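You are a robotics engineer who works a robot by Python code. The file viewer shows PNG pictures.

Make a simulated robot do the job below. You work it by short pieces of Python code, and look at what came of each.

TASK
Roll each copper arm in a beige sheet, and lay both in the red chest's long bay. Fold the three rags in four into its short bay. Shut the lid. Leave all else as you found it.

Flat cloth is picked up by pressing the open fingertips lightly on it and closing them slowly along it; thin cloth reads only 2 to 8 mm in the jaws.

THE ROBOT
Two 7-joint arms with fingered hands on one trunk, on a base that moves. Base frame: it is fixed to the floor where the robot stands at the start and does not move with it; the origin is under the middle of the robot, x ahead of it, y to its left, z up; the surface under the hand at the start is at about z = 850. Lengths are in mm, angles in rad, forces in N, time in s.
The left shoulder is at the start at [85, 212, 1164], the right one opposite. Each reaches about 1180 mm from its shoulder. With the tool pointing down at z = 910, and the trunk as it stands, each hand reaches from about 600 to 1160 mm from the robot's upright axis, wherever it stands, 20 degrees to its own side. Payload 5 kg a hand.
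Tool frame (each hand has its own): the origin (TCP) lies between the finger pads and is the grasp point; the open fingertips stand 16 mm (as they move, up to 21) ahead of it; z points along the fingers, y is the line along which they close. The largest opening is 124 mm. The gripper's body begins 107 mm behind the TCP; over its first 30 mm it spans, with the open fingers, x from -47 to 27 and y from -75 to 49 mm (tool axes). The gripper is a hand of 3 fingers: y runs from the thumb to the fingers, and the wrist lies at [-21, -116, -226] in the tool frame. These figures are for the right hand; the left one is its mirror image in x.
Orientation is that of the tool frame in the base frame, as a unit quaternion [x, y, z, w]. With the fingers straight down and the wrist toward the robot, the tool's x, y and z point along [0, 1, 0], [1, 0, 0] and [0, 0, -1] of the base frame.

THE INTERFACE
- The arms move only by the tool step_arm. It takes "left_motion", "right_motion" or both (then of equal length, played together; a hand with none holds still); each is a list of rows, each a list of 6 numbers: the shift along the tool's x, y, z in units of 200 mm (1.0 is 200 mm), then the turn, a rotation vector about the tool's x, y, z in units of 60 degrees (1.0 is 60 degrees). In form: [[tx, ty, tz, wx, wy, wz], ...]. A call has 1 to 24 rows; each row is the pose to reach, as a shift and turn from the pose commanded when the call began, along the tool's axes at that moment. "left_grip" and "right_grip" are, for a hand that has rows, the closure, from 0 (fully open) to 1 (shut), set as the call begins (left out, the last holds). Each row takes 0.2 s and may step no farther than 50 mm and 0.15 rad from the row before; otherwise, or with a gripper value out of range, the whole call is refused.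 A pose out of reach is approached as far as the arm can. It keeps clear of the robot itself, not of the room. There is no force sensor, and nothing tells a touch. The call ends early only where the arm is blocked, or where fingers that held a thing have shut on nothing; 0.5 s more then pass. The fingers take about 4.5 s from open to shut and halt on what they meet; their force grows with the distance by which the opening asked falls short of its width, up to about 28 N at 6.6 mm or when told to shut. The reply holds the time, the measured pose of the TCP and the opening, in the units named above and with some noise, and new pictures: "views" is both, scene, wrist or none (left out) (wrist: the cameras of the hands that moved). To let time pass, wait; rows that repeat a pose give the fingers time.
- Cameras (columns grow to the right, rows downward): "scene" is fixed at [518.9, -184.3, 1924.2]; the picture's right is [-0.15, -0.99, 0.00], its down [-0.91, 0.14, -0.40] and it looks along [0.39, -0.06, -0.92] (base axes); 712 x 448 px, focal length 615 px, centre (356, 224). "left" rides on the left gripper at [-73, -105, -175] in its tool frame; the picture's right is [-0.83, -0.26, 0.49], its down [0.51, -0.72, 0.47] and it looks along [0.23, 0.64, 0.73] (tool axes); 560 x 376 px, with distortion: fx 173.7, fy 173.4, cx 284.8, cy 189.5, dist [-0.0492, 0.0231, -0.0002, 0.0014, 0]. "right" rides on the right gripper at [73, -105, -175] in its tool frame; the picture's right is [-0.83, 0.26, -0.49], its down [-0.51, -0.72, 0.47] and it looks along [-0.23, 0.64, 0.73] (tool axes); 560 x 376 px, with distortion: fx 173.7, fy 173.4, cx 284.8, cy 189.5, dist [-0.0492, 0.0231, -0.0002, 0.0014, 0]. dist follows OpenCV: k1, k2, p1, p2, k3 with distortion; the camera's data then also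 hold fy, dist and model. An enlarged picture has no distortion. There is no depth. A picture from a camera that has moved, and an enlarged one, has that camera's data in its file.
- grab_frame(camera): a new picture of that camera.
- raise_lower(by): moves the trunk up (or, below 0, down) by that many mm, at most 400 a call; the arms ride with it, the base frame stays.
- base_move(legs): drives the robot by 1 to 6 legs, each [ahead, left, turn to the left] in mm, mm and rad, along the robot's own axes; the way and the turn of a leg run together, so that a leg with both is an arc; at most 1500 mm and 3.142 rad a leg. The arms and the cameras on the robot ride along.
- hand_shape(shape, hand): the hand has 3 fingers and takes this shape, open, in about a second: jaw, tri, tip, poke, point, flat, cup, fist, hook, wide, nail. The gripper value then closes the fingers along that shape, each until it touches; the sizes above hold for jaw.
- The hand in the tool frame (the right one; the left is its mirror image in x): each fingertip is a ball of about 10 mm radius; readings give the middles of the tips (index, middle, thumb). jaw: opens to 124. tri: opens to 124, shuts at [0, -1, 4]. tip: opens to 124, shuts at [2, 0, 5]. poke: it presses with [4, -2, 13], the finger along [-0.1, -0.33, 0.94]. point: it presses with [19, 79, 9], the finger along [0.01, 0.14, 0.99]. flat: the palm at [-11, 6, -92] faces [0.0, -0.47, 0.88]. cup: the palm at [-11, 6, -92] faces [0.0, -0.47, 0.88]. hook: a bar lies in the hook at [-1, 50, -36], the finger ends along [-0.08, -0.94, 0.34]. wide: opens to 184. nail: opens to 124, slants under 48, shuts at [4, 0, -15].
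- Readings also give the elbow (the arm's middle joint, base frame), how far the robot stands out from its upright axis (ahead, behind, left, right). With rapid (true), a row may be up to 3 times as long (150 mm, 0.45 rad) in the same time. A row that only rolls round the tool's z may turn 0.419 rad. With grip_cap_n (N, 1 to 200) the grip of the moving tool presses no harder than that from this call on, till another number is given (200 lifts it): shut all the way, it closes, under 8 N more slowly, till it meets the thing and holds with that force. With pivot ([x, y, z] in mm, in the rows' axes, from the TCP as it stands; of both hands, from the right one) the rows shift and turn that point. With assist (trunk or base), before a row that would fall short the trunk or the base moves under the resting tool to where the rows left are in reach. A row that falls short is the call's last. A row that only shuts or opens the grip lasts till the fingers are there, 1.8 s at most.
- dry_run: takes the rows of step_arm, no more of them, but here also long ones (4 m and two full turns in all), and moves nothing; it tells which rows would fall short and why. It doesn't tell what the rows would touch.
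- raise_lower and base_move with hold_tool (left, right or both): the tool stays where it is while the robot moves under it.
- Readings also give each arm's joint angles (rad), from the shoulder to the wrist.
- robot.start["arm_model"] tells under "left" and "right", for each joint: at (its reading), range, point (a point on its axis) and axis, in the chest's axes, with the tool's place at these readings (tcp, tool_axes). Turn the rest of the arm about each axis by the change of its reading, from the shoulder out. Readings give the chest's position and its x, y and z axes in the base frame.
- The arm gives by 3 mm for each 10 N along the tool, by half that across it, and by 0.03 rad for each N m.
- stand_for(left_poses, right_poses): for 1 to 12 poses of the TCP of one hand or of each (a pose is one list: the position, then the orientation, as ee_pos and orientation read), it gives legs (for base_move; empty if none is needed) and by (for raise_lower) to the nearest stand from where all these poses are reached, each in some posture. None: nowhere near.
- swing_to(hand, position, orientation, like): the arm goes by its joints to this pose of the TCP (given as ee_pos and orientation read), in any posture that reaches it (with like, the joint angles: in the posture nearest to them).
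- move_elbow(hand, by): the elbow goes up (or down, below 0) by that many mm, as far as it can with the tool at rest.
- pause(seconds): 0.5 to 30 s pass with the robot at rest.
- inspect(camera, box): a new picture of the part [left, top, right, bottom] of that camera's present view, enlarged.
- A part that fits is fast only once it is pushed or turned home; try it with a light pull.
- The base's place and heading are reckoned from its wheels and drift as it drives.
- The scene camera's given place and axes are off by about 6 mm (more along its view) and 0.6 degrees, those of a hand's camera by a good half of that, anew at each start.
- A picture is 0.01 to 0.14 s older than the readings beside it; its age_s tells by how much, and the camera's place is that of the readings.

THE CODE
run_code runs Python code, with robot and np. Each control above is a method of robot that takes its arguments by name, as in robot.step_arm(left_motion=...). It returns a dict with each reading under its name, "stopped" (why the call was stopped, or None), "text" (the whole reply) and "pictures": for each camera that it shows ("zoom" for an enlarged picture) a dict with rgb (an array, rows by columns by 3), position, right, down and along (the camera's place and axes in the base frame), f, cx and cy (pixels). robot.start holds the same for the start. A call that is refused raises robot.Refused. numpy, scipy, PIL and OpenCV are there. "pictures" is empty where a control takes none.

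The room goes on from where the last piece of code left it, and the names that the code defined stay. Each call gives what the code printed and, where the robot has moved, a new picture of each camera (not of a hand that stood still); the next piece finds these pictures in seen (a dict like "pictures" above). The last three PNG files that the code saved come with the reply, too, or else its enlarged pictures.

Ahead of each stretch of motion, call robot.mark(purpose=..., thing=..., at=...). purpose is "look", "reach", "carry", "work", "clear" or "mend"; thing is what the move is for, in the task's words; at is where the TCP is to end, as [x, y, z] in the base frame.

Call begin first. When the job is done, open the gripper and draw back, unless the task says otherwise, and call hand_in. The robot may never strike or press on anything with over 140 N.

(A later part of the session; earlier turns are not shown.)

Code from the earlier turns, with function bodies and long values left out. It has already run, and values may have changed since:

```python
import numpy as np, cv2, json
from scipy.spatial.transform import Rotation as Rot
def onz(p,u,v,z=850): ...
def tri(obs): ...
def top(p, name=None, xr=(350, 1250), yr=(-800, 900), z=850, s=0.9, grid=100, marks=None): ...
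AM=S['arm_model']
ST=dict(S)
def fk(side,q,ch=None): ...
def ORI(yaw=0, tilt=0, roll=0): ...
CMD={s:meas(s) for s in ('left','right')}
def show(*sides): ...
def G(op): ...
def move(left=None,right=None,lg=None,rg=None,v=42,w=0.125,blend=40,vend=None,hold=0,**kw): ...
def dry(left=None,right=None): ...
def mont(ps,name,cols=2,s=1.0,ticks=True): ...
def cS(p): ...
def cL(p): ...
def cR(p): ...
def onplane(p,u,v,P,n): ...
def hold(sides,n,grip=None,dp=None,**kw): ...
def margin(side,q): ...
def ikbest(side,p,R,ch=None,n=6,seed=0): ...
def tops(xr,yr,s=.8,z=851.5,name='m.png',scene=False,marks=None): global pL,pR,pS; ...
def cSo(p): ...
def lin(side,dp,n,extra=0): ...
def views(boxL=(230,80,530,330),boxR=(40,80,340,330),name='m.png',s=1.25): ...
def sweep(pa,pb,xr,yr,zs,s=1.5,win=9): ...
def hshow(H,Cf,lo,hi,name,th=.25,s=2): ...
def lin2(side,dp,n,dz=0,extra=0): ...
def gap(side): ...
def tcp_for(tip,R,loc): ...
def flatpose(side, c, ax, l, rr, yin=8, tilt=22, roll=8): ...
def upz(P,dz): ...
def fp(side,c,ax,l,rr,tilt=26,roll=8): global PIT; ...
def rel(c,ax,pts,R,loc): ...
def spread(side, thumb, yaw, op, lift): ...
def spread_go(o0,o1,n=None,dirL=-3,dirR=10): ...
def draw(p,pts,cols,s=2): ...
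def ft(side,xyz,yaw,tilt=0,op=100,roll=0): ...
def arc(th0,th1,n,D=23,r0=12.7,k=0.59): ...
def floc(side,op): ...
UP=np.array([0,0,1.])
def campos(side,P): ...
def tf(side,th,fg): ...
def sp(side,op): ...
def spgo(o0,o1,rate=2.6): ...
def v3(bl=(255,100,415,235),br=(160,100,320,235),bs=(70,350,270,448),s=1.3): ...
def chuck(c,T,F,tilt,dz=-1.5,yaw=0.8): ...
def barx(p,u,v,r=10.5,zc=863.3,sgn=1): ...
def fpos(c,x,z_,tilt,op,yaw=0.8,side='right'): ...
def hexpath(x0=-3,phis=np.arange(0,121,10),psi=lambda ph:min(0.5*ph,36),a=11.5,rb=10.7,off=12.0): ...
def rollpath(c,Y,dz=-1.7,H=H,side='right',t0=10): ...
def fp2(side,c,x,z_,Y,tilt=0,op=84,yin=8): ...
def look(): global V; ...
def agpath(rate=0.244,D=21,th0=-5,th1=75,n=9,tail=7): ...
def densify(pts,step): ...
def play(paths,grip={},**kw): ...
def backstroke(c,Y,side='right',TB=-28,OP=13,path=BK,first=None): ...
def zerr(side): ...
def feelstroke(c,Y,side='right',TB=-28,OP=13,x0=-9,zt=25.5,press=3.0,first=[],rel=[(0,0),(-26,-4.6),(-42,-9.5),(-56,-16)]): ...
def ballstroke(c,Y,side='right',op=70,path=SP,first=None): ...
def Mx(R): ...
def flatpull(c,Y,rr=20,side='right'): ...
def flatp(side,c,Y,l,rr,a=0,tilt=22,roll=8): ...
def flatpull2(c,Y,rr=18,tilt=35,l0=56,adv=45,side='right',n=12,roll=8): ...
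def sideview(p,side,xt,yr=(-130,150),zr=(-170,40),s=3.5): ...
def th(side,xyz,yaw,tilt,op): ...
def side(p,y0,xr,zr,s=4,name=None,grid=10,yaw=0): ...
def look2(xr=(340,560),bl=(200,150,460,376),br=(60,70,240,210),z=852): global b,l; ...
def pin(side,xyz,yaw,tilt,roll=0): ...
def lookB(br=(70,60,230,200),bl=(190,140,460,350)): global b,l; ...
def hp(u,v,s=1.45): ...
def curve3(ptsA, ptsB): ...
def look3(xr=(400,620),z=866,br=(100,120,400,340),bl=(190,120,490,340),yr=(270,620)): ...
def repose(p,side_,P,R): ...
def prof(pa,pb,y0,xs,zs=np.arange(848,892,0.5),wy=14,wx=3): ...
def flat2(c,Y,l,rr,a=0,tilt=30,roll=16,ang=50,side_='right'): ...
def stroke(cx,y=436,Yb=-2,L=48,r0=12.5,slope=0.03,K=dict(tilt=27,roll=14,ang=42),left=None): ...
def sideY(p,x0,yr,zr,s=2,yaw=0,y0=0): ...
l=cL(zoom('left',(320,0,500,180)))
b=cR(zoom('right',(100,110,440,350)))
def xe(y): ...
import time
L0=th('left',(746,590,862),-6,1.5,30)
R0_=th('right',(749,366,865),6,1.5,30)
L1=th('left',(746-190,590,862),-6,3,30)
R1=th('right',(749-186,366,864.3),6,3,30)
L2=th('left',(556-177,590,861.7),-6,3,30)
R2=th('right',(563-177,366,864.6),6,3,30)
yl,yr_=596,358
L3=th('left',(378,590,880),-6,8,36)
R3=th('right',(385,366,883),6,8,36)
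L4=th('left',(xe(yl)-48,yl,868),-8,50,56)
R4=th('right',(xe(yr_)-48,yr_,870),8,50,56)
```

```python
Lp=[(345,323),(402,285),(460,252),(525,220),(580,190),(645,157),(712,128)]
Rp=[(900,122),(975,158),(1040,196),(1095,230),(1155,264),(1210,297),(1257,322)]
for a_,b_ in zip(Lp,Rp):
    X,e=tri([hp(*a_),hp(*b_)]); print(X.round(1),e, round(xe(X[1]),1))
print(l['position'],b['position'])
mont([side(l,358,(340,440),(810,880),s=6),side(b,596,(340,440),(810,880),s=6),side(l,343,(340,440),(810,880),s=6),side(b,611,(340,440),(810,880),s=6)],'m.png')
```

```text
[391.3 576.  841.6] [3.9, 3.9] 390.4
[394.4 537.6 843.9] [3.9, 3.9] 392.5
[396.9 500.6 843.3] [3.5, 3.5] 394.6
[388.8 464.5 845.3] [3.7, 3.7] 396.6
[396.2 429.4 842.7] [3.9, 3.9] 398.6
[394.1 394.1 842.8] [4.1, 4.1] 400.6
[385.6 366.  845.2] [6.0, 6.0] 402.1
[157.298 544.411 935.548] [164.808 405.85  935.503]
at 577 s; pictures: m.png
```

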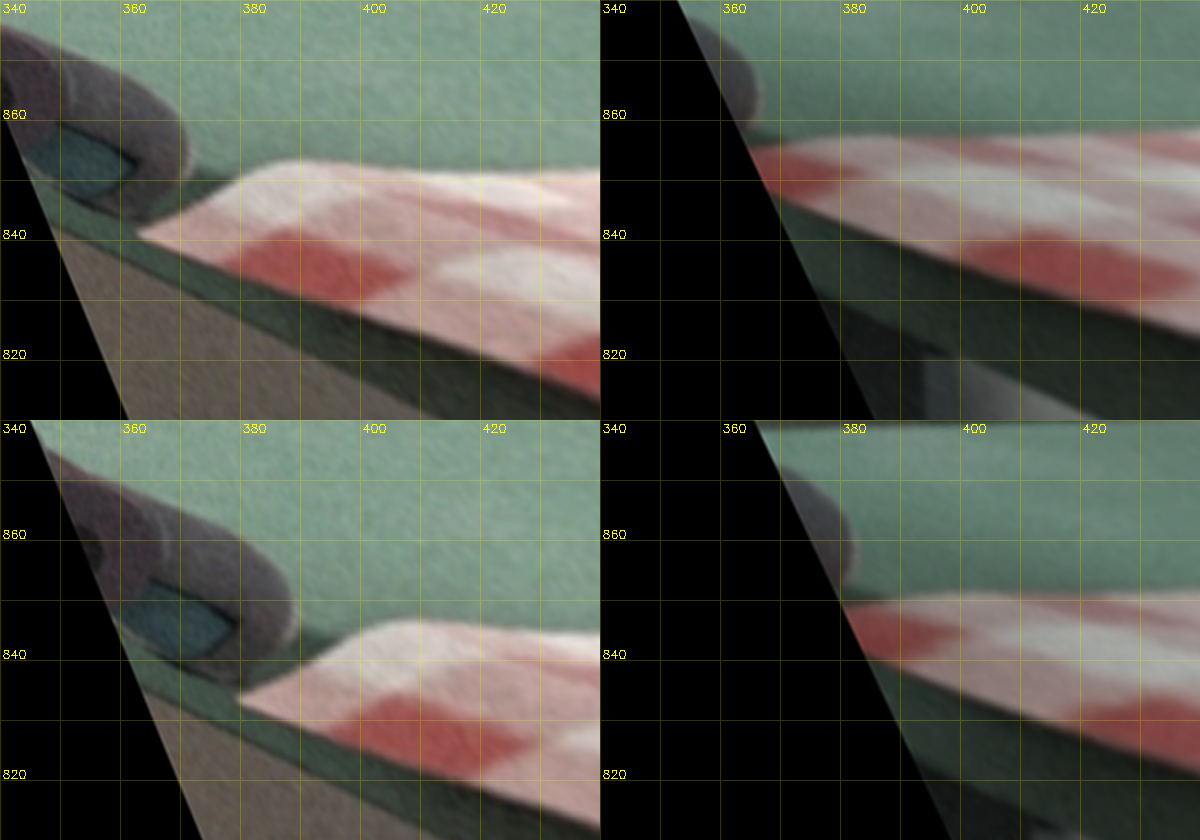

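```python
ZB={'left':0.,'right':2.5}
def scoop_up(ys,yaws,op=56,tilt=50,zdip=819,din=13.5,ztop=866,xef=None,v=22):
    xef=xef or xe
    wp={}
    for s in ys:
        y=ys[s]; x=xef(y); z=ZB[s]
        wp[s]=[th(s,(x-44,y,zdip+6+z),yaws[s],tilt,op),th(s,(x-din,y,zdip+z),yaws[s],tilt,op),th(s,(x-din,y,ztop+z),yaws[s],tilt,op)]
    move(wp.get('left'),wp.get('right'),v=v,blend=8)
def pinch_at(P,yaws,op0=56,t0=50,t1=40):
    n=int(np.ceil(op0/27.5/0.2))+2
    pa={s:[th(s,P[s],yaws[s],t0+(t1-t0)*min(1,(k+1)/(n-2)),max(0,op0-27.5*0.2*(k+1))) for k in range(n)] for s in P}
    play(pa,{s:1.0 for s in P})
ys={'left':598,'right':357}; yw={'left':-8,'right':8}
robot.mark(purpose='reach',thing='red rag',at=[385,598,872])
scoop_up(ys,yw)
show(); lookB(br=(100,120,400,340),bl=(190,120,490,340))
```

```text
left pos [400.2 595.1 895.6] ytr [-8.  49.8 -0.3] err [ 1.6 -0.2 -1. ] open 54.5 tips [[427.5, 584.1, 920.1], [431.3, 607.3, 920.3], [377.7, 597.0, 864.2]]
right pos [411.9 361.1 898.8] ytr [ 8.  49.8 -0. ] err [-0.   0.4 -0.3] open 53.7 tips [[439.0, 374.6, 923.4], [443.4, 351.5, 924.1], [389.8, 356.3, 867.2]]
at 579 s; pictures: scene, right, left, h.png
```

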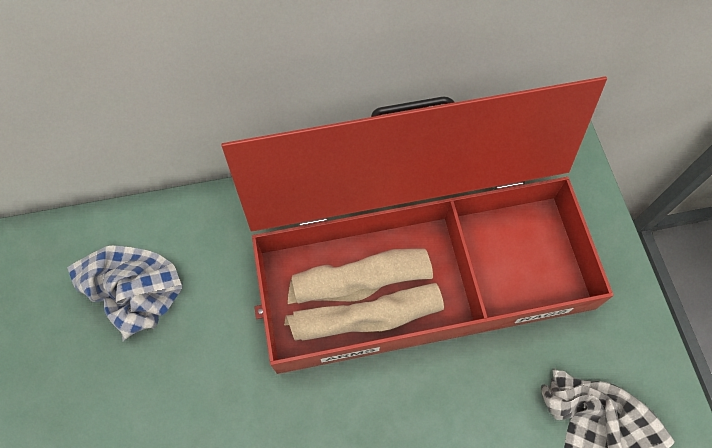

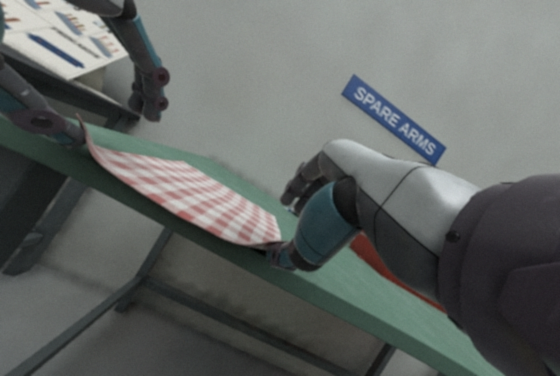

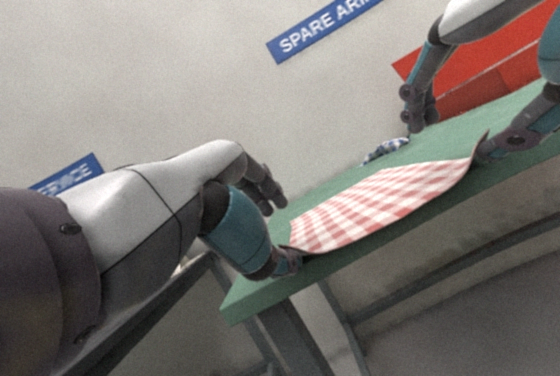

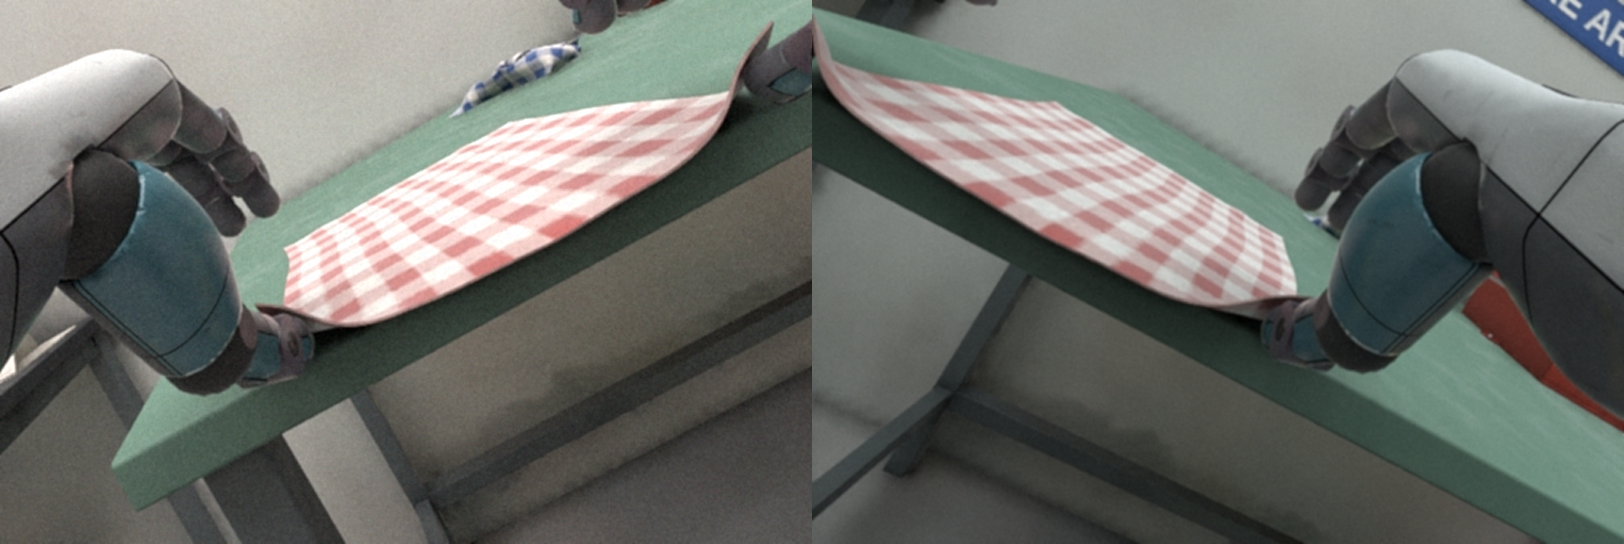

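```python
P={s:(xe(ys[s])-12,ys[s],866+ZB[s]) for s in ys}
pinch_at(P,yw)
show(); print(gap('left'),gap('right')); lookB(br=(100,120,400,340),bl=(190,120,490,340))
```

```text
left pos [384.9 596.5 873.8] ytr [-8.2 40.3 -0.3] err [ 1.7 -0.8 -0.9] open 0.0 tips [[389.7, 585.8, 872.6], [383.7, 611.4, 869.5], [380.4, 596.6, 864.3]]
right pos [397.  358.7 877.7] ytr [ 8.1 40.2  0.2] err [0.3 0.7 0.5] open 0.0 tips [[399.2, 367.3, 874.9], [404.7, 345.0, 877.0], [394.6, 354.8, 871.5]]
[16.5 16.1] [13.8 15.1]
at 582 s; pictures: scene, right, left, h.png
```

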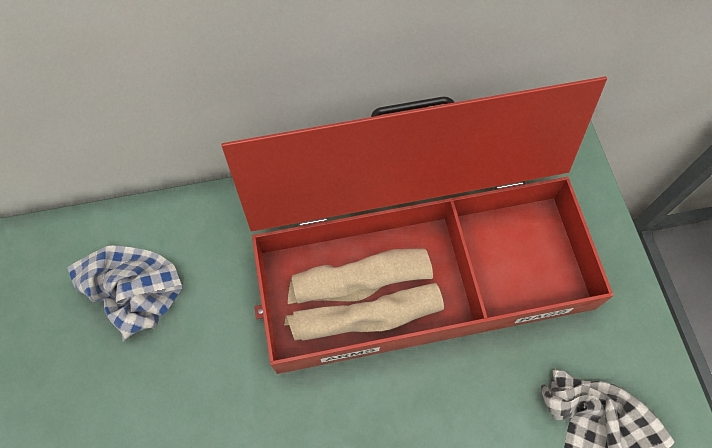

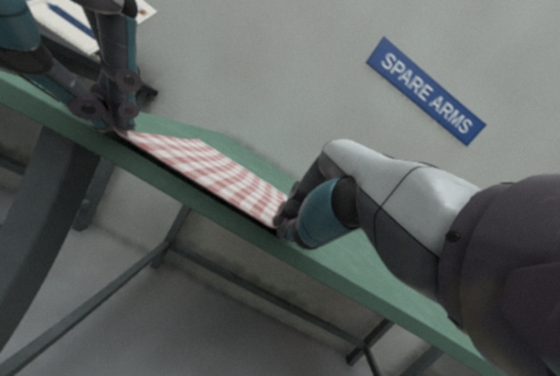

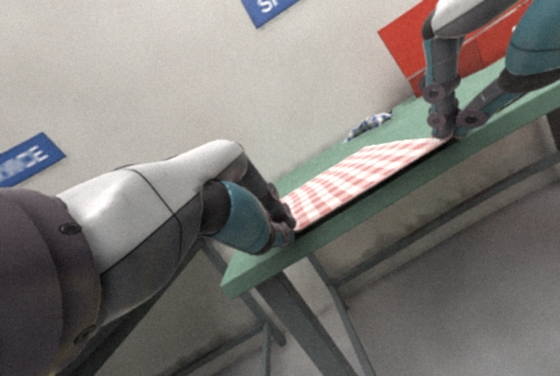

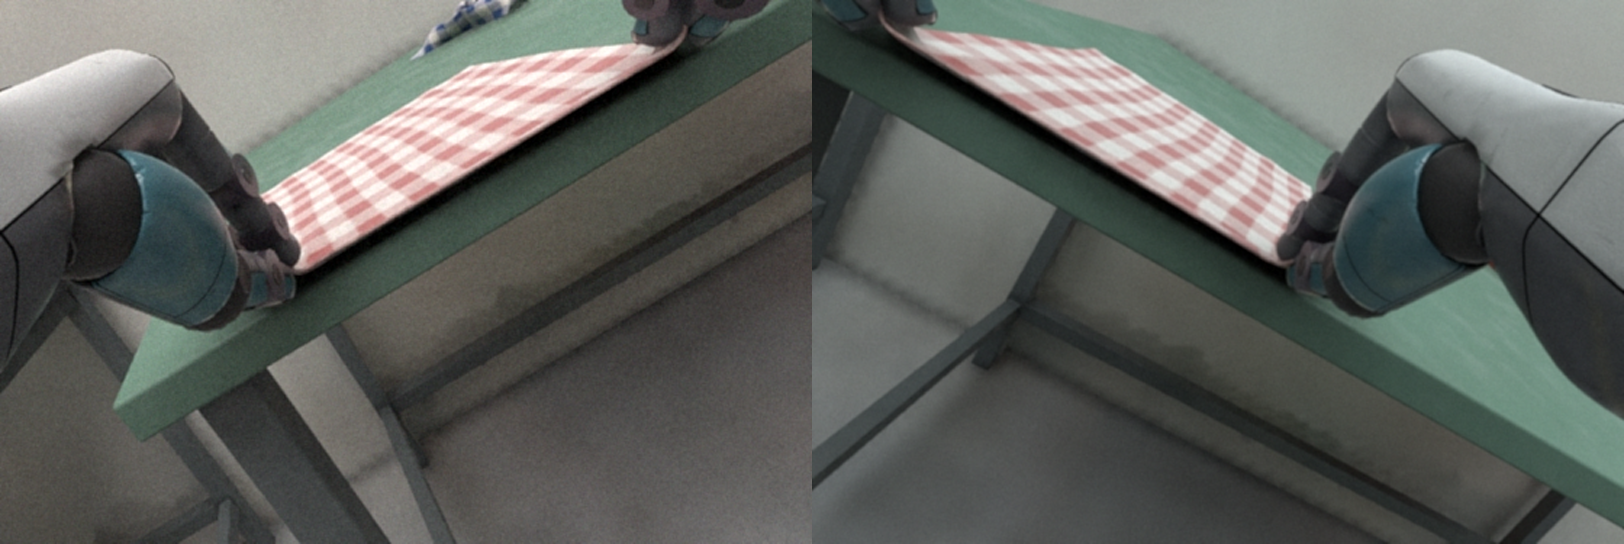

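```python
TH=np.radians(3.2); ex=np.array([np.cos(TH),np.sin(TH),0]); ey=np.array([-np.sin(TH),np.cos(TH),0])
def fold1_poses(y0,d,h,yawN,yawF,tilt,sp=234,near='left',xin=-8,xef=None):
    xef=xef or xe
    sg=1 if near=='left' else -1
    N=np.array([xef(y0)+xin,y0,851.0])-sg*ey*d+UP*h
    far='right' if near=='left' else 'left'
    return {near:pin(near,N,yawN,tilt),far:pin(far,N+ex*sp,yawF,tilt)}
for yN,yF in [(35,70),(50,80),(65,90)]:
    W=[fold1_poses(560,-10,290,yN,yF,10),fold1_poses(560,70,200,yN,yF,5),fold1_poses(560,140,130,yN,yF,0),fold1_poses(560,70,90,yN,yF,-10),fold1_poses(560,8,18,yN,yF,-20)]
    midL=pin('left',(430,590,1050),10,25); midR=pin('right',(520,375,1050),30,25)
    print(yN,yF); r=dry([midL]+[w['left'] for w in W],[midR]+[w['right'] for w in W])
print(ST['left_joint angles'],ST['right_joint angles']); print(AM['left']['range'])
```

```text
35 70
left hand would fall short: row 1, 2, 3, 4, 5, 6 (row 1: joint 4 at its end (1 is at the shoulder); short by 109.0 mm and 0.227 rad; another posture of the arm reaches the last pose; with assist the robot looks for a place from which the rows are in reach)
left fingertips at the last pose, as now bent (base frame): [[394.0, 546.0, 867.0], [374.0, 562.0, 874.0], [379.0, 547.0, 873.0]]
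right fingertips at the last pose, as now bent (base frame): [[610.0, 570.0, 870.0], [633.0, 565.0, 869.0], [618.0, 560.0, 874.0]]
50 80
left hand would fall short: row 1, 2, 3, 4, 5, 6 (row 1: joint 4 at its end (1 is at the shoulder); short by 109.0 mm and 0.227 rad; another posture of the arm reaches the last pose; with assist the robot looks for a place from which the rows are in reach)
left fingertips at the last pose, as now bent (base frame): [[396.0, 548.0, 867.0], [372.0, 559.0, 874.0], [380.0, 546.0, 873.0]]
right fingertips at the last pose, as now bent (base frame): [[610.0, 569.0, 870.0], [633.0, 568.0, 869.0], [619.0, 560.0, 874.0]]
65 90
left hand would fall short: row 1, 2, 3, 4, 5, 6 (row 1: joint 4 at its end (1 is at the shoulder); short by 109.0 mm and 0.227 rad; another posture of the arm reaches the last pose; with assist the robot looks for a place from which the rows are in reach)
left fingertips at the last pose, as now bent (base frame): [[396.0, 551.0, 867.0], [371.0, 555.0, 874.0], [382.0, 544.0, 873.0]]
right fingertips at the last pose, as now bent (base frame): [[609.0, 567.0, 870.0], [632.0, 570.0, 869.0], [620.0, 560.0, 874.0]]
[1.412, 1.477, -2.032, 2.353, -0.939, -0.986, 2.135] [1.051, 0.513, -1.614, 2.257, -0.66, -1.585, 1.45]
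[[-1.15192, 2.96706], [-0.40143, 2.56563], [-2.56563, 2.56563], [0.03491, 2.51327], [-2.86234, 2.86234], [-2.00713, 2.00713], [-3.00197, 3.00197]]
at 582 s; pictures: scene
```

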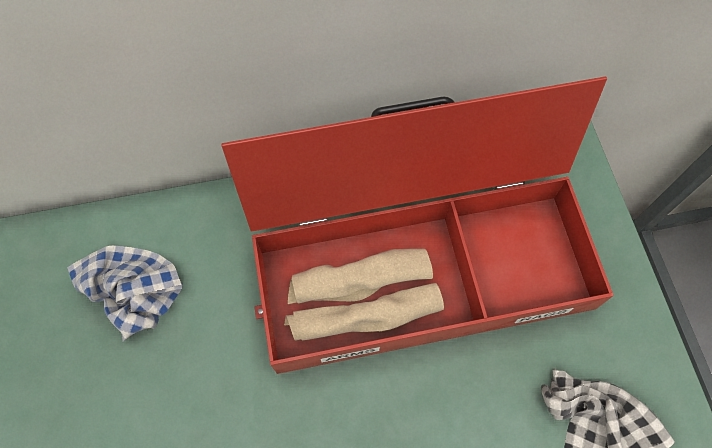

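```python
for s in ('left','right'):
    p,R,pts,ax=fk(s,np.array(ST[s+'_joint angles']))
    print(s,p.round(0),pts.round(0).tolist())
    for q4 in (2.2,2.35,2.45,2.51):
        q=np.array(ST[s+'_joint angles']); q[3]=q4
        p,R,pts,ax=fk(s,q); print(q4,np.linalg.norm(pts[5]-pts[1]).round(0),end='; ')
    print()
print(ST['text'][-1500:])
```

```text
left [384. 597. 874.] [[-61.0, 406.0, 1299.0], [-61.0, 490.0, 1299.0], [-49.0, 633.0, 1292.0], [-2.0, 963.0, 1246.0], [60.0, 879.0, 1145.0], [158.0, 650.0, 977.0], [211.0, 643.0, 964.0]]
2.2 482.0; 2.35 422.0; 2.45 381.0; 2.51 356.0; 
right [398. 359. 878.] [[-62.0, 150.0, 1299.0], [-62.0, 67.0, 1299.0], [16.0, -4.0, 1202.0], [209.0, -137.0, 960.0], [212.0, 8.0, 948.0], [172.0, 304.0, 982.0], [225.0, 312.0, 968.0]]
2.2 482.0; 2.35 422.0; 2.45 381.0; 2.51 356.0; 
time_s: 581.7
left_ee_pos: [384.9, 596.5, 873.8]
left_orientation: [0.708, 0.623, 0.214, 0.254]
left_opening: 0.0
left_shape: jaw
left_fingertips: [[-10.0, 4.0, 4.9], [14.7, -5.0, 1.2], [-0.4, -9.4, 4.6]]
left_joint angles: [1.412, 1.477, -2.032, 2.353, -0.939, -0.986, 2.135]
left_elbow: [-1.8, 963.0, 1245.8]
right_ee_pos: [397.0, 358.7, 877.7]
right_orientation: [0.614, 0.716, 0.25, 0.218]
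right_opening: 0.0
right_shape: jaw
right_fingertips: [[8.2, 1.0, 4.3], [-14.7, 3.8, 4.1], [-3.5, -6.2, 3.0]]
right_joint angles: [1.051, 0.513, -1.614, 2.257, -0.66, -1.585, 1.45]
right_elbow: [209.1, -137.1, 959.0]
left joints allow a turn about the tool's z of: [1.047, -2.094]
right joints allow a turn about the tool's z of: [2.269, -2.443]
trunk travel left (down, up): [-487.0, 76.0]
robot x, y, heading: [-112.5, 280.9, -0.005]
stands out: [540.0, 260.0, 770.0, 490.0]
chest position: [-80.3, 278.5, 1306.3]
chest axes: [[0.9315, -0.0016, -0.3638], [0.0017, 1.0, 0.0], [0.3638, -0.0006, 0.9315]]
at 582 s; pictures: none, as the robot has not moved
```

```python
def pinL(side,xyz,yaw,tilt,lean=0):
    R=Rot.from_euler('y',lean,degrees=True).as_matrix()@ORI(yaw,tilt)
    return (np.array(xyz,float)-R@np.array([0,0,5.5]),R)
def fold1_poses(y0,d,h,yawN,yawF,tilt,sp=234,near='left',xin=-8,xef=None,lean=0):
    xef=xef or xe
    sg=1 if near=='left' else -1
    N=np.array([xef(y0)+xin,y0,851.0])-sg*ey*d+UP*h
    far='right' if near=='left' else 'left'
    return {near:pinL(near,N,yawN,tilt,lean),far:pinL(far,N+ex*sp,yawF,tilt)}
def wd(side,P):
    sh=np.array([-61,490 if side=='left' else 67,1299.]); w=P[0]+P[1]@np.array([21 if side=='left' else -21,-116,-226.]); return round(np.linalg.norm(w-sh))
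for yN,yF in [(40,70),(55,80),(70,90)]:
    W=[fold1_poses(560,-10,290,yN,yF,0,lean=15),fold1_poses(560,70,200,yN,yF,0,lean=10),fold1_poses(560,140,130,yN,yF,0,lean=5),fold1_poses(560,70,90,yN,yF,-10),fold1_poses(560,8,18,yN,yF,-20)]
    m1L=pin('left',(470,596,960),0,18); m1R=pin('right',(490,364,960),15,18)
    m2L=pinL('left',(480,600,1100),20,0,5); m2R=pin('right',(590,396,1100),40,0)
    print(yN,yF,[wd('left',p) for p in [m1L,m2L]+[w['left'] for w in W]]); r=dry([m1L,m2L]+[w['left'] for w in W],[m1R,m2R]+[w['right'] for w in W])
```

```text
40 70 [404, 463, 422, 397, 404, 400, 453]
every row is in reach
left fingertips at the last pose, as now bent (base frame): [[395.0, 547.0, 867.0], [373.0, 561.0, 874.0], [379.0, 547.0, 873.0]]
right fingertips at the last pose, as now bent (base frame): [[610.0, 570.0, 870.0], [633.0, 565.0, 869.0], [618.0, 560.0, 874.0]]
55 80 [404, 463, 437, 418, 428, 410, 453]
every row is in reach
left fingertips at the last pose, as now bent (base frame): [[396.0, 549.0, 867.0], [371.0, 558.0, 874.0], [381.0, 545.0, 873.0]]
right fingertips at the last pose, as now bent (base frame): [[610.0, 569.0, 870.0], [633.0, 568.0, 869.0], [619.0, 560.0, 874.0]]
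70 90 [404, 463, 458, 445, 456, 425, 455]
every row is in reach
left fingertips at the last pose, as now bent (base frame): [[396.0, 552.0, 867.0], [370.0, 554.0, 874.0], [383.0, 544.0, 873.0]]
right fingertips at the last pose, as now bent (base frame): [[609.0, 567.0, 870.0], [632.0, 570.0, 869.0], [620.0, 560.0, 874.0]]
at 582 s; pictures: scene
```

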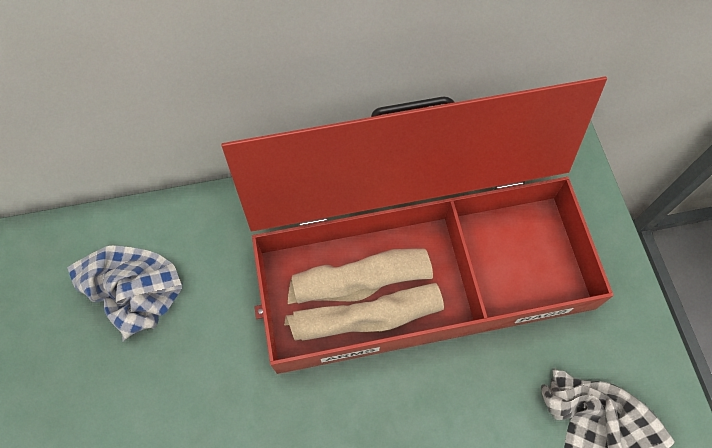

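```python
def pinpt(s): 
    p,R=CMD[s]; return p+R@np.array([0,0,5.5])
print(pinpt('left'),pinpt('right'),np.linalg.norm(pinpt('left')-pinpt('right')))
def pair(c,z,ang,sp,yl,yr,tilt,leanL=0,leanR=0):
    u=np.array([np.cos(np.radians(ang)),np.sin(np.radians(ang)),0]); C=np.array([c[0],c[1],z])
    return pinL('left',C-u*sp/2,yl,tilt,leanL),pinL('right',C+u*sp/2,yr,tilt,leanR)
yN,yF=65,88
K=[pair((470,480),960,-85,232,0,15,18),pair((530,500),1100,-62,232,20,40,0,5),pair((525,545),1145,-28,232,45,66,0,10)]
w=fold1_poses(560,-10,285,yN,yF,0,lean=12,sp=234); K.append((w['left'],w['right']))
print([wd('left',k[0]) for k in K])
r=dry([k[0] for k in K],[k[1] for k in K])
if 'every row' in r['text']:
    robot.mark(purpose='work',thing='red rag',at=[float(v) for v in K[-1][0][0]])
    move([k[0] for k in K],[k[1] for k in K],v=32,w=0.1,vend=0.15)
    show(); print(ST['left_elbow'],ST['right_elbow'])
    lookB(br=(0,0,560,376),bl=(0,0,560,376))
```

```text
[386.617 596.813 870.392] [400.074 358.468 872.892] 238.73775571177703
[395, 459, 446, 437]
every row is in reach
left fingertips at the last pose, as now bent (base frame): [[395.0, 570.0, 1133.0], [370.0, 572.0, 1143.0], [381.0, 562.0, 1137.0]]
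right fingertips at the last pose, as now bent (base frame): [[609.0, 585.0, 1138.0], [632.0, 587.0, 1138.0], [619.0, 577.0, 1139.0]]
left pos [ 386.9  571.2 1140.9] ytr [64.8 -5.  10.6] err [ 3.   1.1 -0.5] open 0.0 tips [[395.5, 570.1, 1134.4], [372.8, 572.3, 1142.4], [383.1, 564.1, 1137.5]]
right pos [ 614.6  584.2 1141.2] ytr [88.1  0.   0.2] err [-1.8  1.  -0.3] open 0.0 tips [[606.7, 584.4, 1137.6], [630.5, 590.8, 1134.1], [619.2, 577.6, 1138.3]]
[190.6, 884.1, 1404.1] [411.0, 116.1, 1236.0]
at 586 s; pictures: scene, right, left, h.png
```

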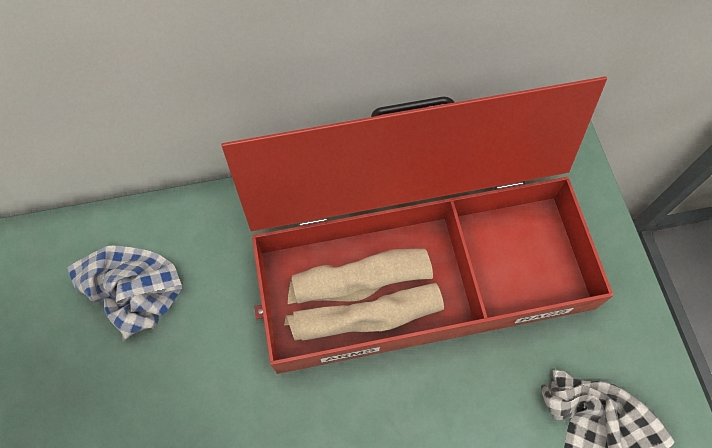

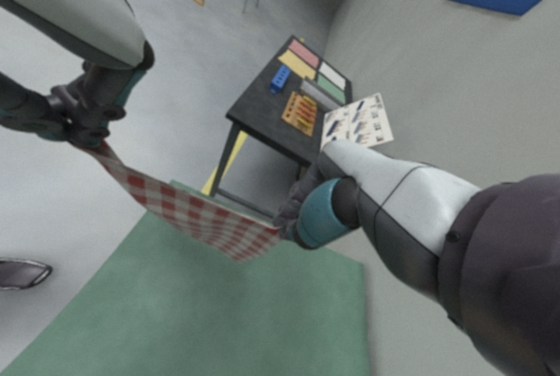

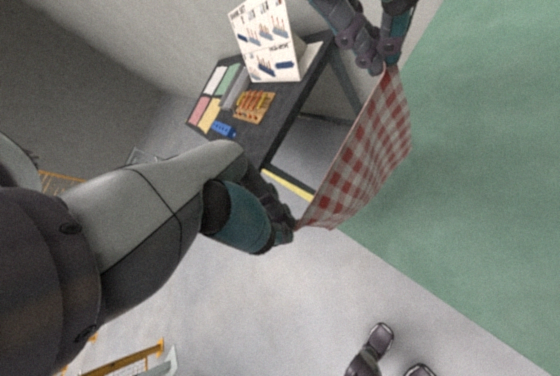

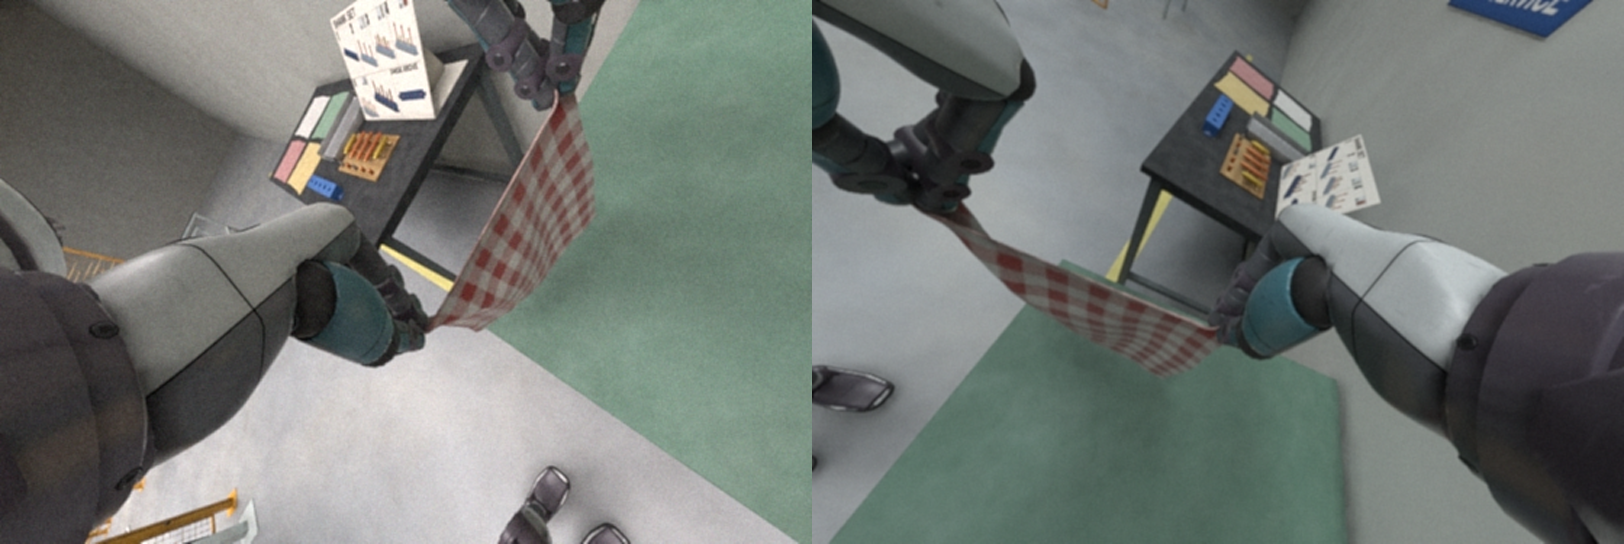

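```python
lookB(br=(80,130,330,298),bl=(220,60,480,240))
print(l['position'],b['position'])
mont([side(l,578,(340,680),(830,1160),s=2,grid=20,yaw=3),side(b,578,(340,680),(830,1160),s=2,grid=20,yaw=3)],'m.png')
```

```text
[ 450.31   448.313 1307.399] [ 539.386  482.752 1319.162]
at 587 s; pictures: h.png, m.png
```

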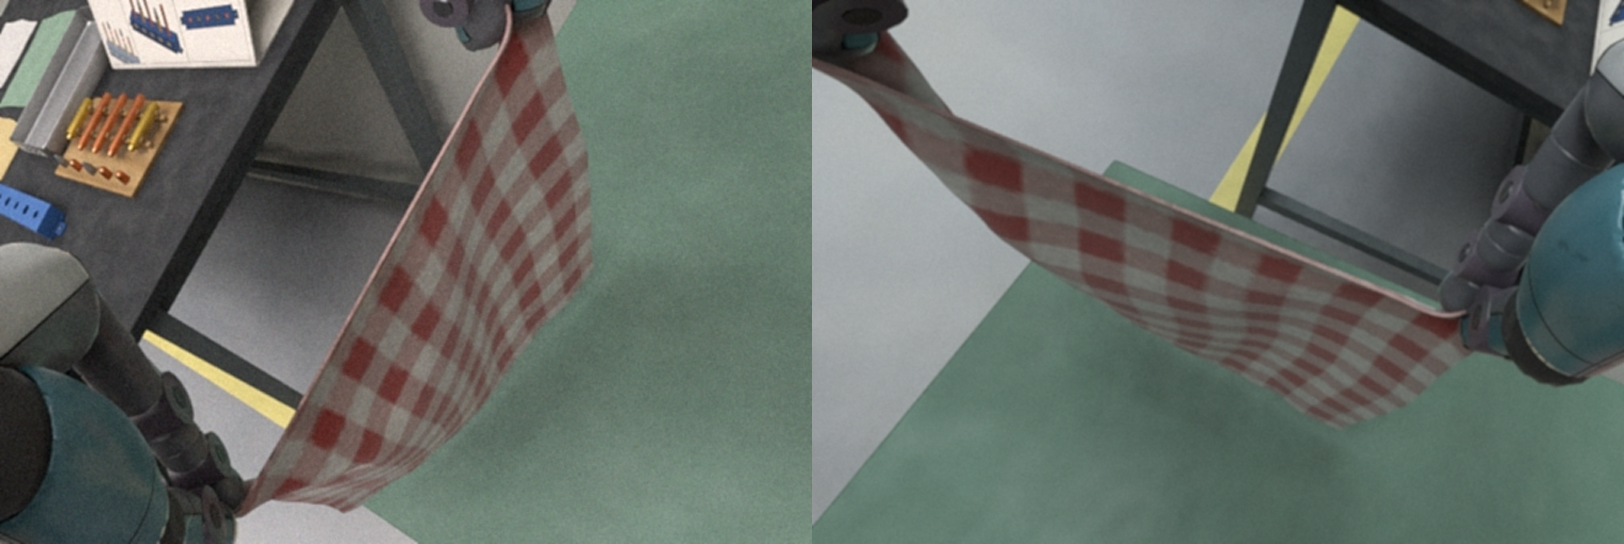

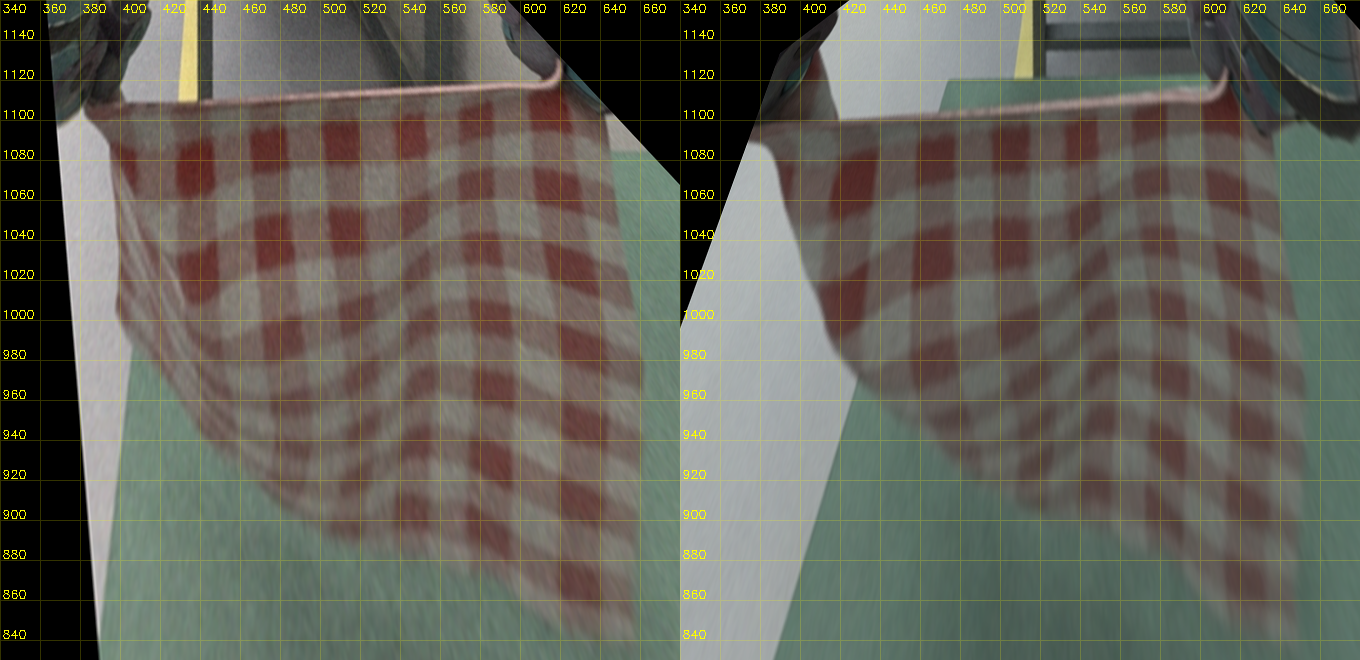

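```python
print(tri([hp(592,270),hp(1345,428)]))
print(onz(*hp(345,512),z=865), onz(*hp(440,450),z=865), onz(*hp(510,365),z=865))
time.sleep(2)
lookB(br=(40,100,330,298),bl=(220,60,480,260))
mont([top(l,None,xr=(330,700),yr=(480,720),z=865,s=2,grid=20),top(b,None,xr=(330,700),yr=(480,720),z=865,s=2,grid=20)],'m.png')
```

```text
(array([652.877, 585.823, 840.105]), [1.6, 1.6])
[374.953 628.007 865.   ] [465.266 592.061 865.   ] [551.574 585.797 865.   ]
at 587 s; pictures: h.png, m.png
```

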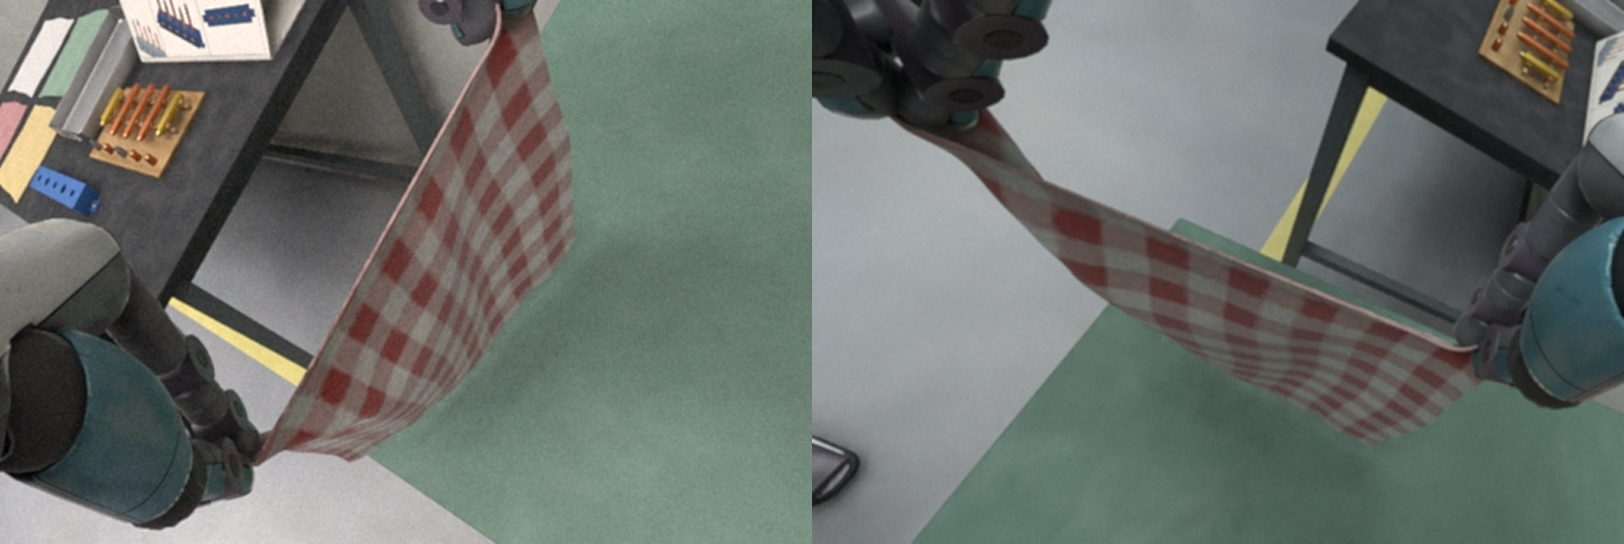

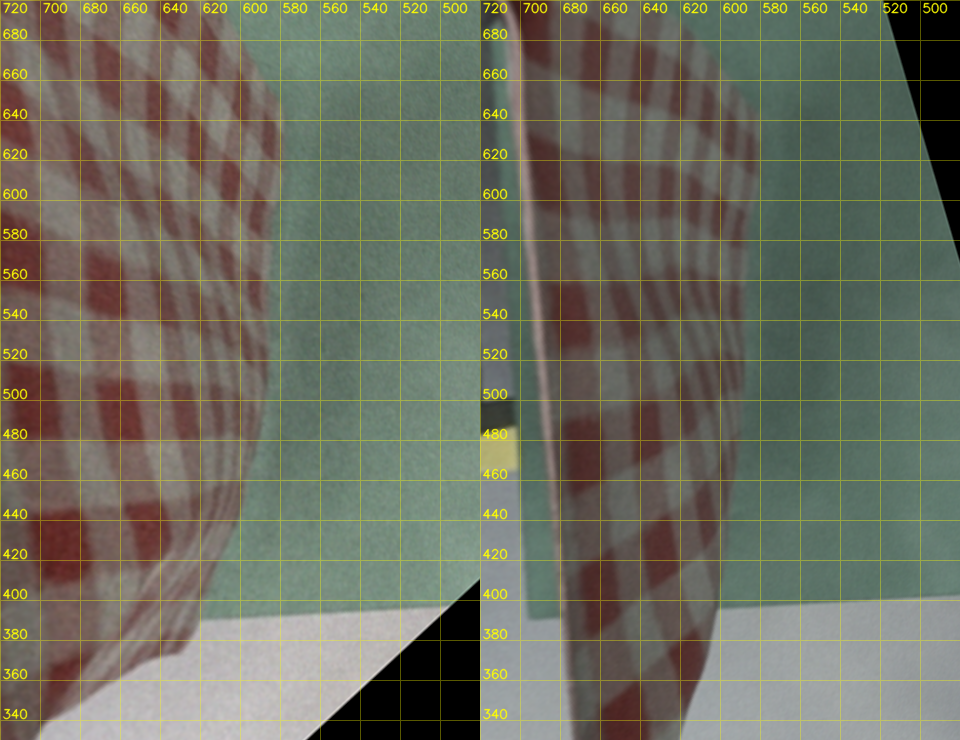

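```python
W=[fold1_poses(560,10,258,yN,yF,0,lean=12),fold1_poses(560,135,140,yN,yF,3,lean=8),fold1_poses(560,165,130,yN,yF,3,lean=8)]
r=dry([w['left'] for w in W],[w['right'] for w in W])
if 'every row' in r['text']:
    move([w['left'] for w in W],[w['right'] for w in W],v=24,vend=0.2)
    show()
    lookB(br=(0,40,400,340),bl=(160,0,560,300))
    mont([top(l,None,xr=(330,700),yr=(340,640),z=851.5,s=2,grid=20),top(b,None,xr=(330,700),yr=(340,640),z=851.5,s=2,grid=20)],'m.png')
```

```text
every row is in reach
left fingertips at the last pose, as now bent (base frame): [[404.0, 395.0, 980.0], [380.0, 396.0, 987.0], [391.0, 388.0, 982.0]]
right fingertips at the last pose, as now bent (base frame): [[618.0, 409.0, 983.0], [642.0, 416.0, 981.0], [631.0, 402.0, 983.0]]
left pos [395.9 395.1 986.2] ytr [64.9 -0.3  7.1] err [ 2.7 -0.  -0.3] open 0.0 tips [[405.0, 394.2, 980.4], [381.8, 396.3, 986.5], [392.4, 388.2, 982.1]]
right pos [625.1 409.  986.7] ytr [87.8  3.   0.1] err [-1.   0.8  0.2] open 0.0 tips [[617.2, 409.4, 983.1], [641.1, 415.9, 980.0], [629.6, 402.6, 983.4]]
at 590 s; pictures: scene, right, left, h.png, m.png
```

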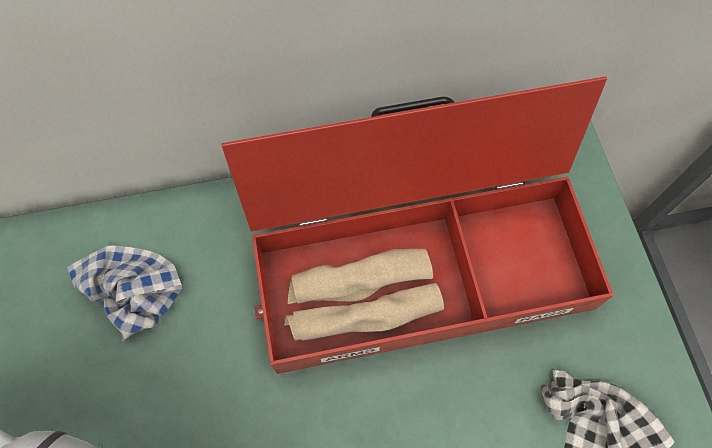

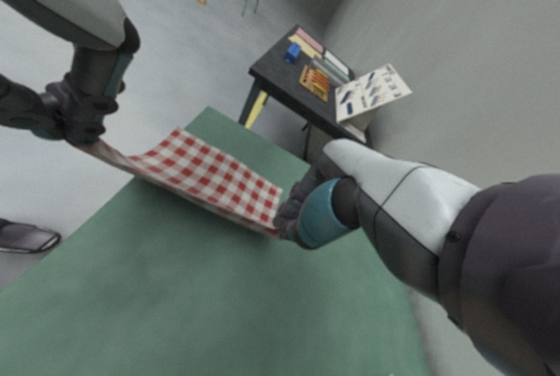

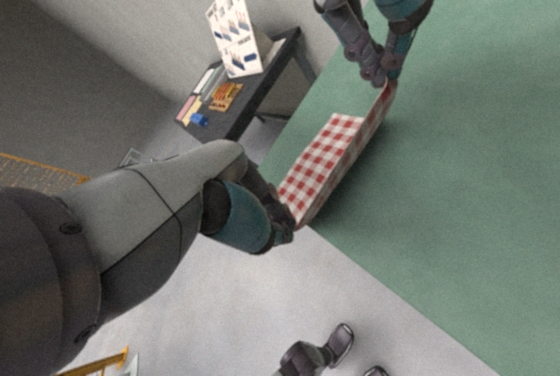

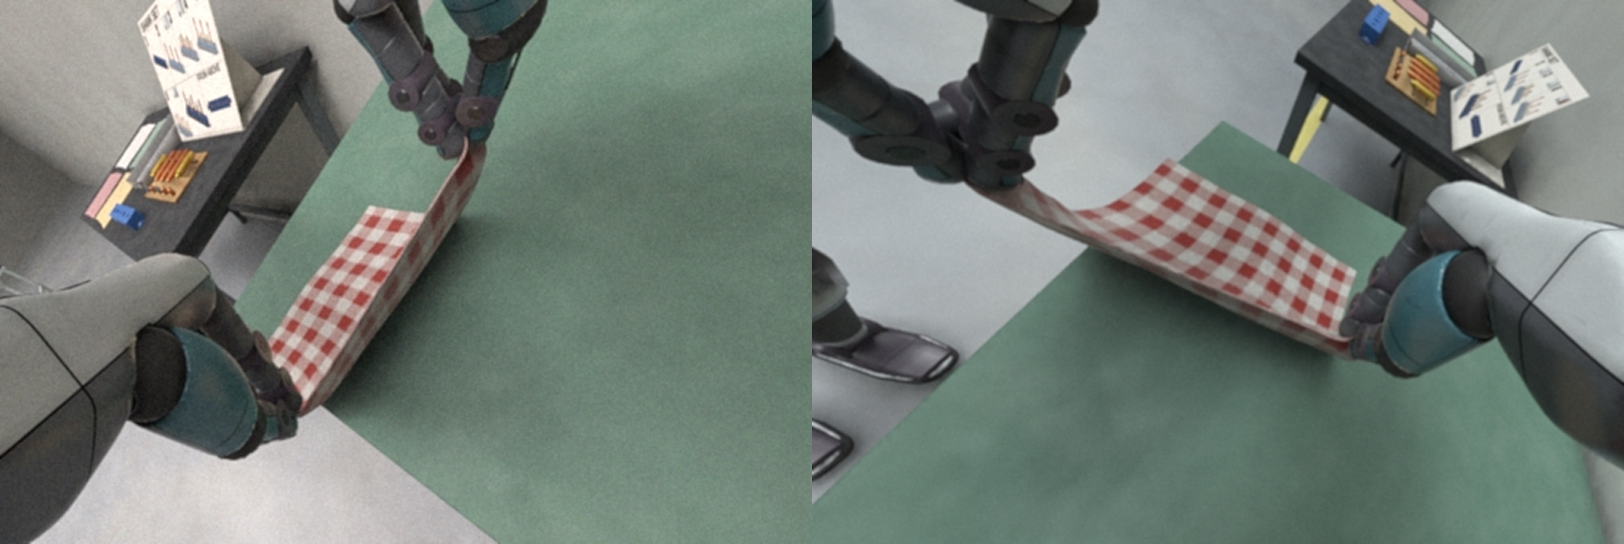

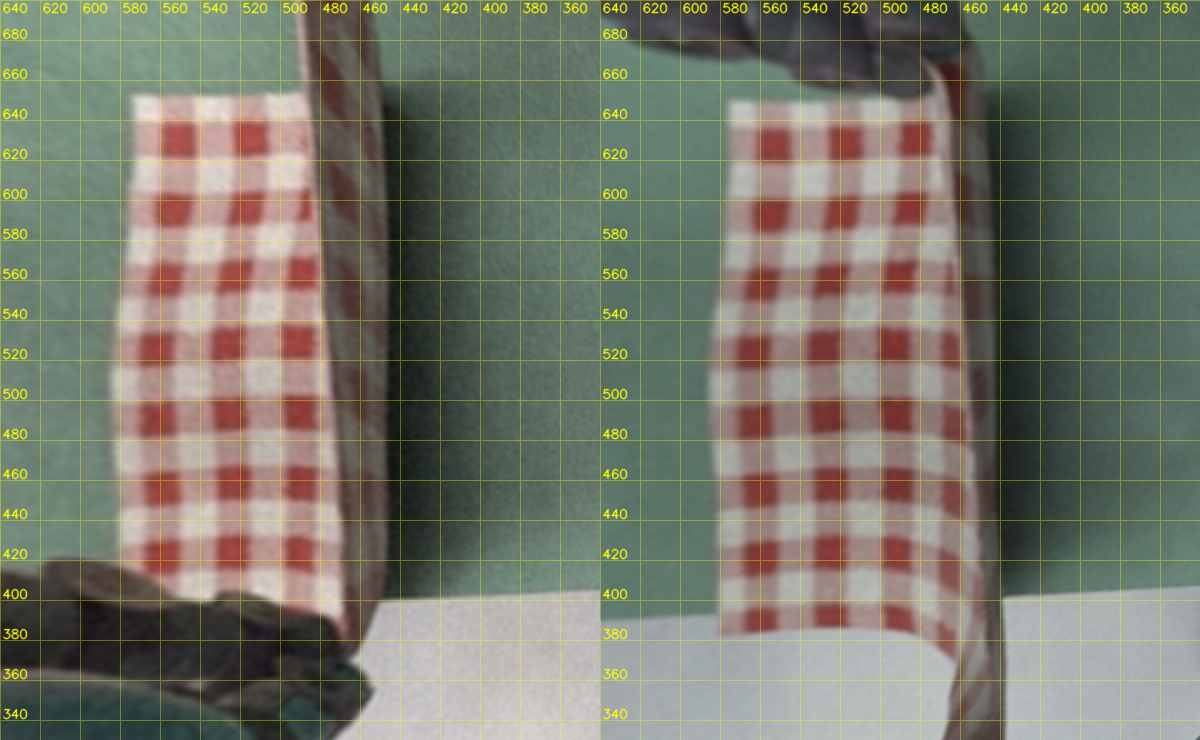

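```python
W=[fold1_poses(560,190,132,yN,yF,3,lean=6,xin=-21),fold1_poses(560,275,130,yN,yF,3,lean=3,xin=-21)]
r=dry([w['left'] for w in W],[w['right'] for w in W])
if 'every row' in r['text']:
    move([w['left'] for w in W],[w['right'] for w in W],v=24,vend=0.2,blend=15)
    show()
    lookB(br=(0,40,400,340),bl=(160,0,560,300))
    mont([top(l,None,xr=(330,700),yr=(240,540),z=851.5,s=2,grid=20),top(b,None,xr=(330,700),yr=(240,540),z=851.5,s=2,grid=20)],'m.png')
```

```text
every row is in reach
left fingertips at the last pose, as now bent (base frame): [[397.0, 285.0, 981.0], [372.0, 286.0, 986.0], [384.0, 278.0, 982.0]]
right fingertips at the last pose, as now bent (base frame): [[611.0, 299.0, 983.0], [635.0, 306.0, 981.0], [624.0, 292.0, 983.0]]
left pos [388.5 286.  986.2] ytr [65.1  2.   2.5] err [ 2.6  0.7 -0.3] open 0.0 tips [[398.1, 285.2, 981.2], [374.4, 287.2, 985.2], [385.3, 279.1, 981.8]]
right pos [618.  299.2 985.5] ytr [87.8  3.   0.1] err [-1.3  0.9 -1. ] open 0.0 tips [[610.1, 299.6, 981.9], [634.0, 306.1, 978.8], [622.5, 292.8, 982.2]]
at 592 s; pictures: scene, right, left, h.png, m.png
```

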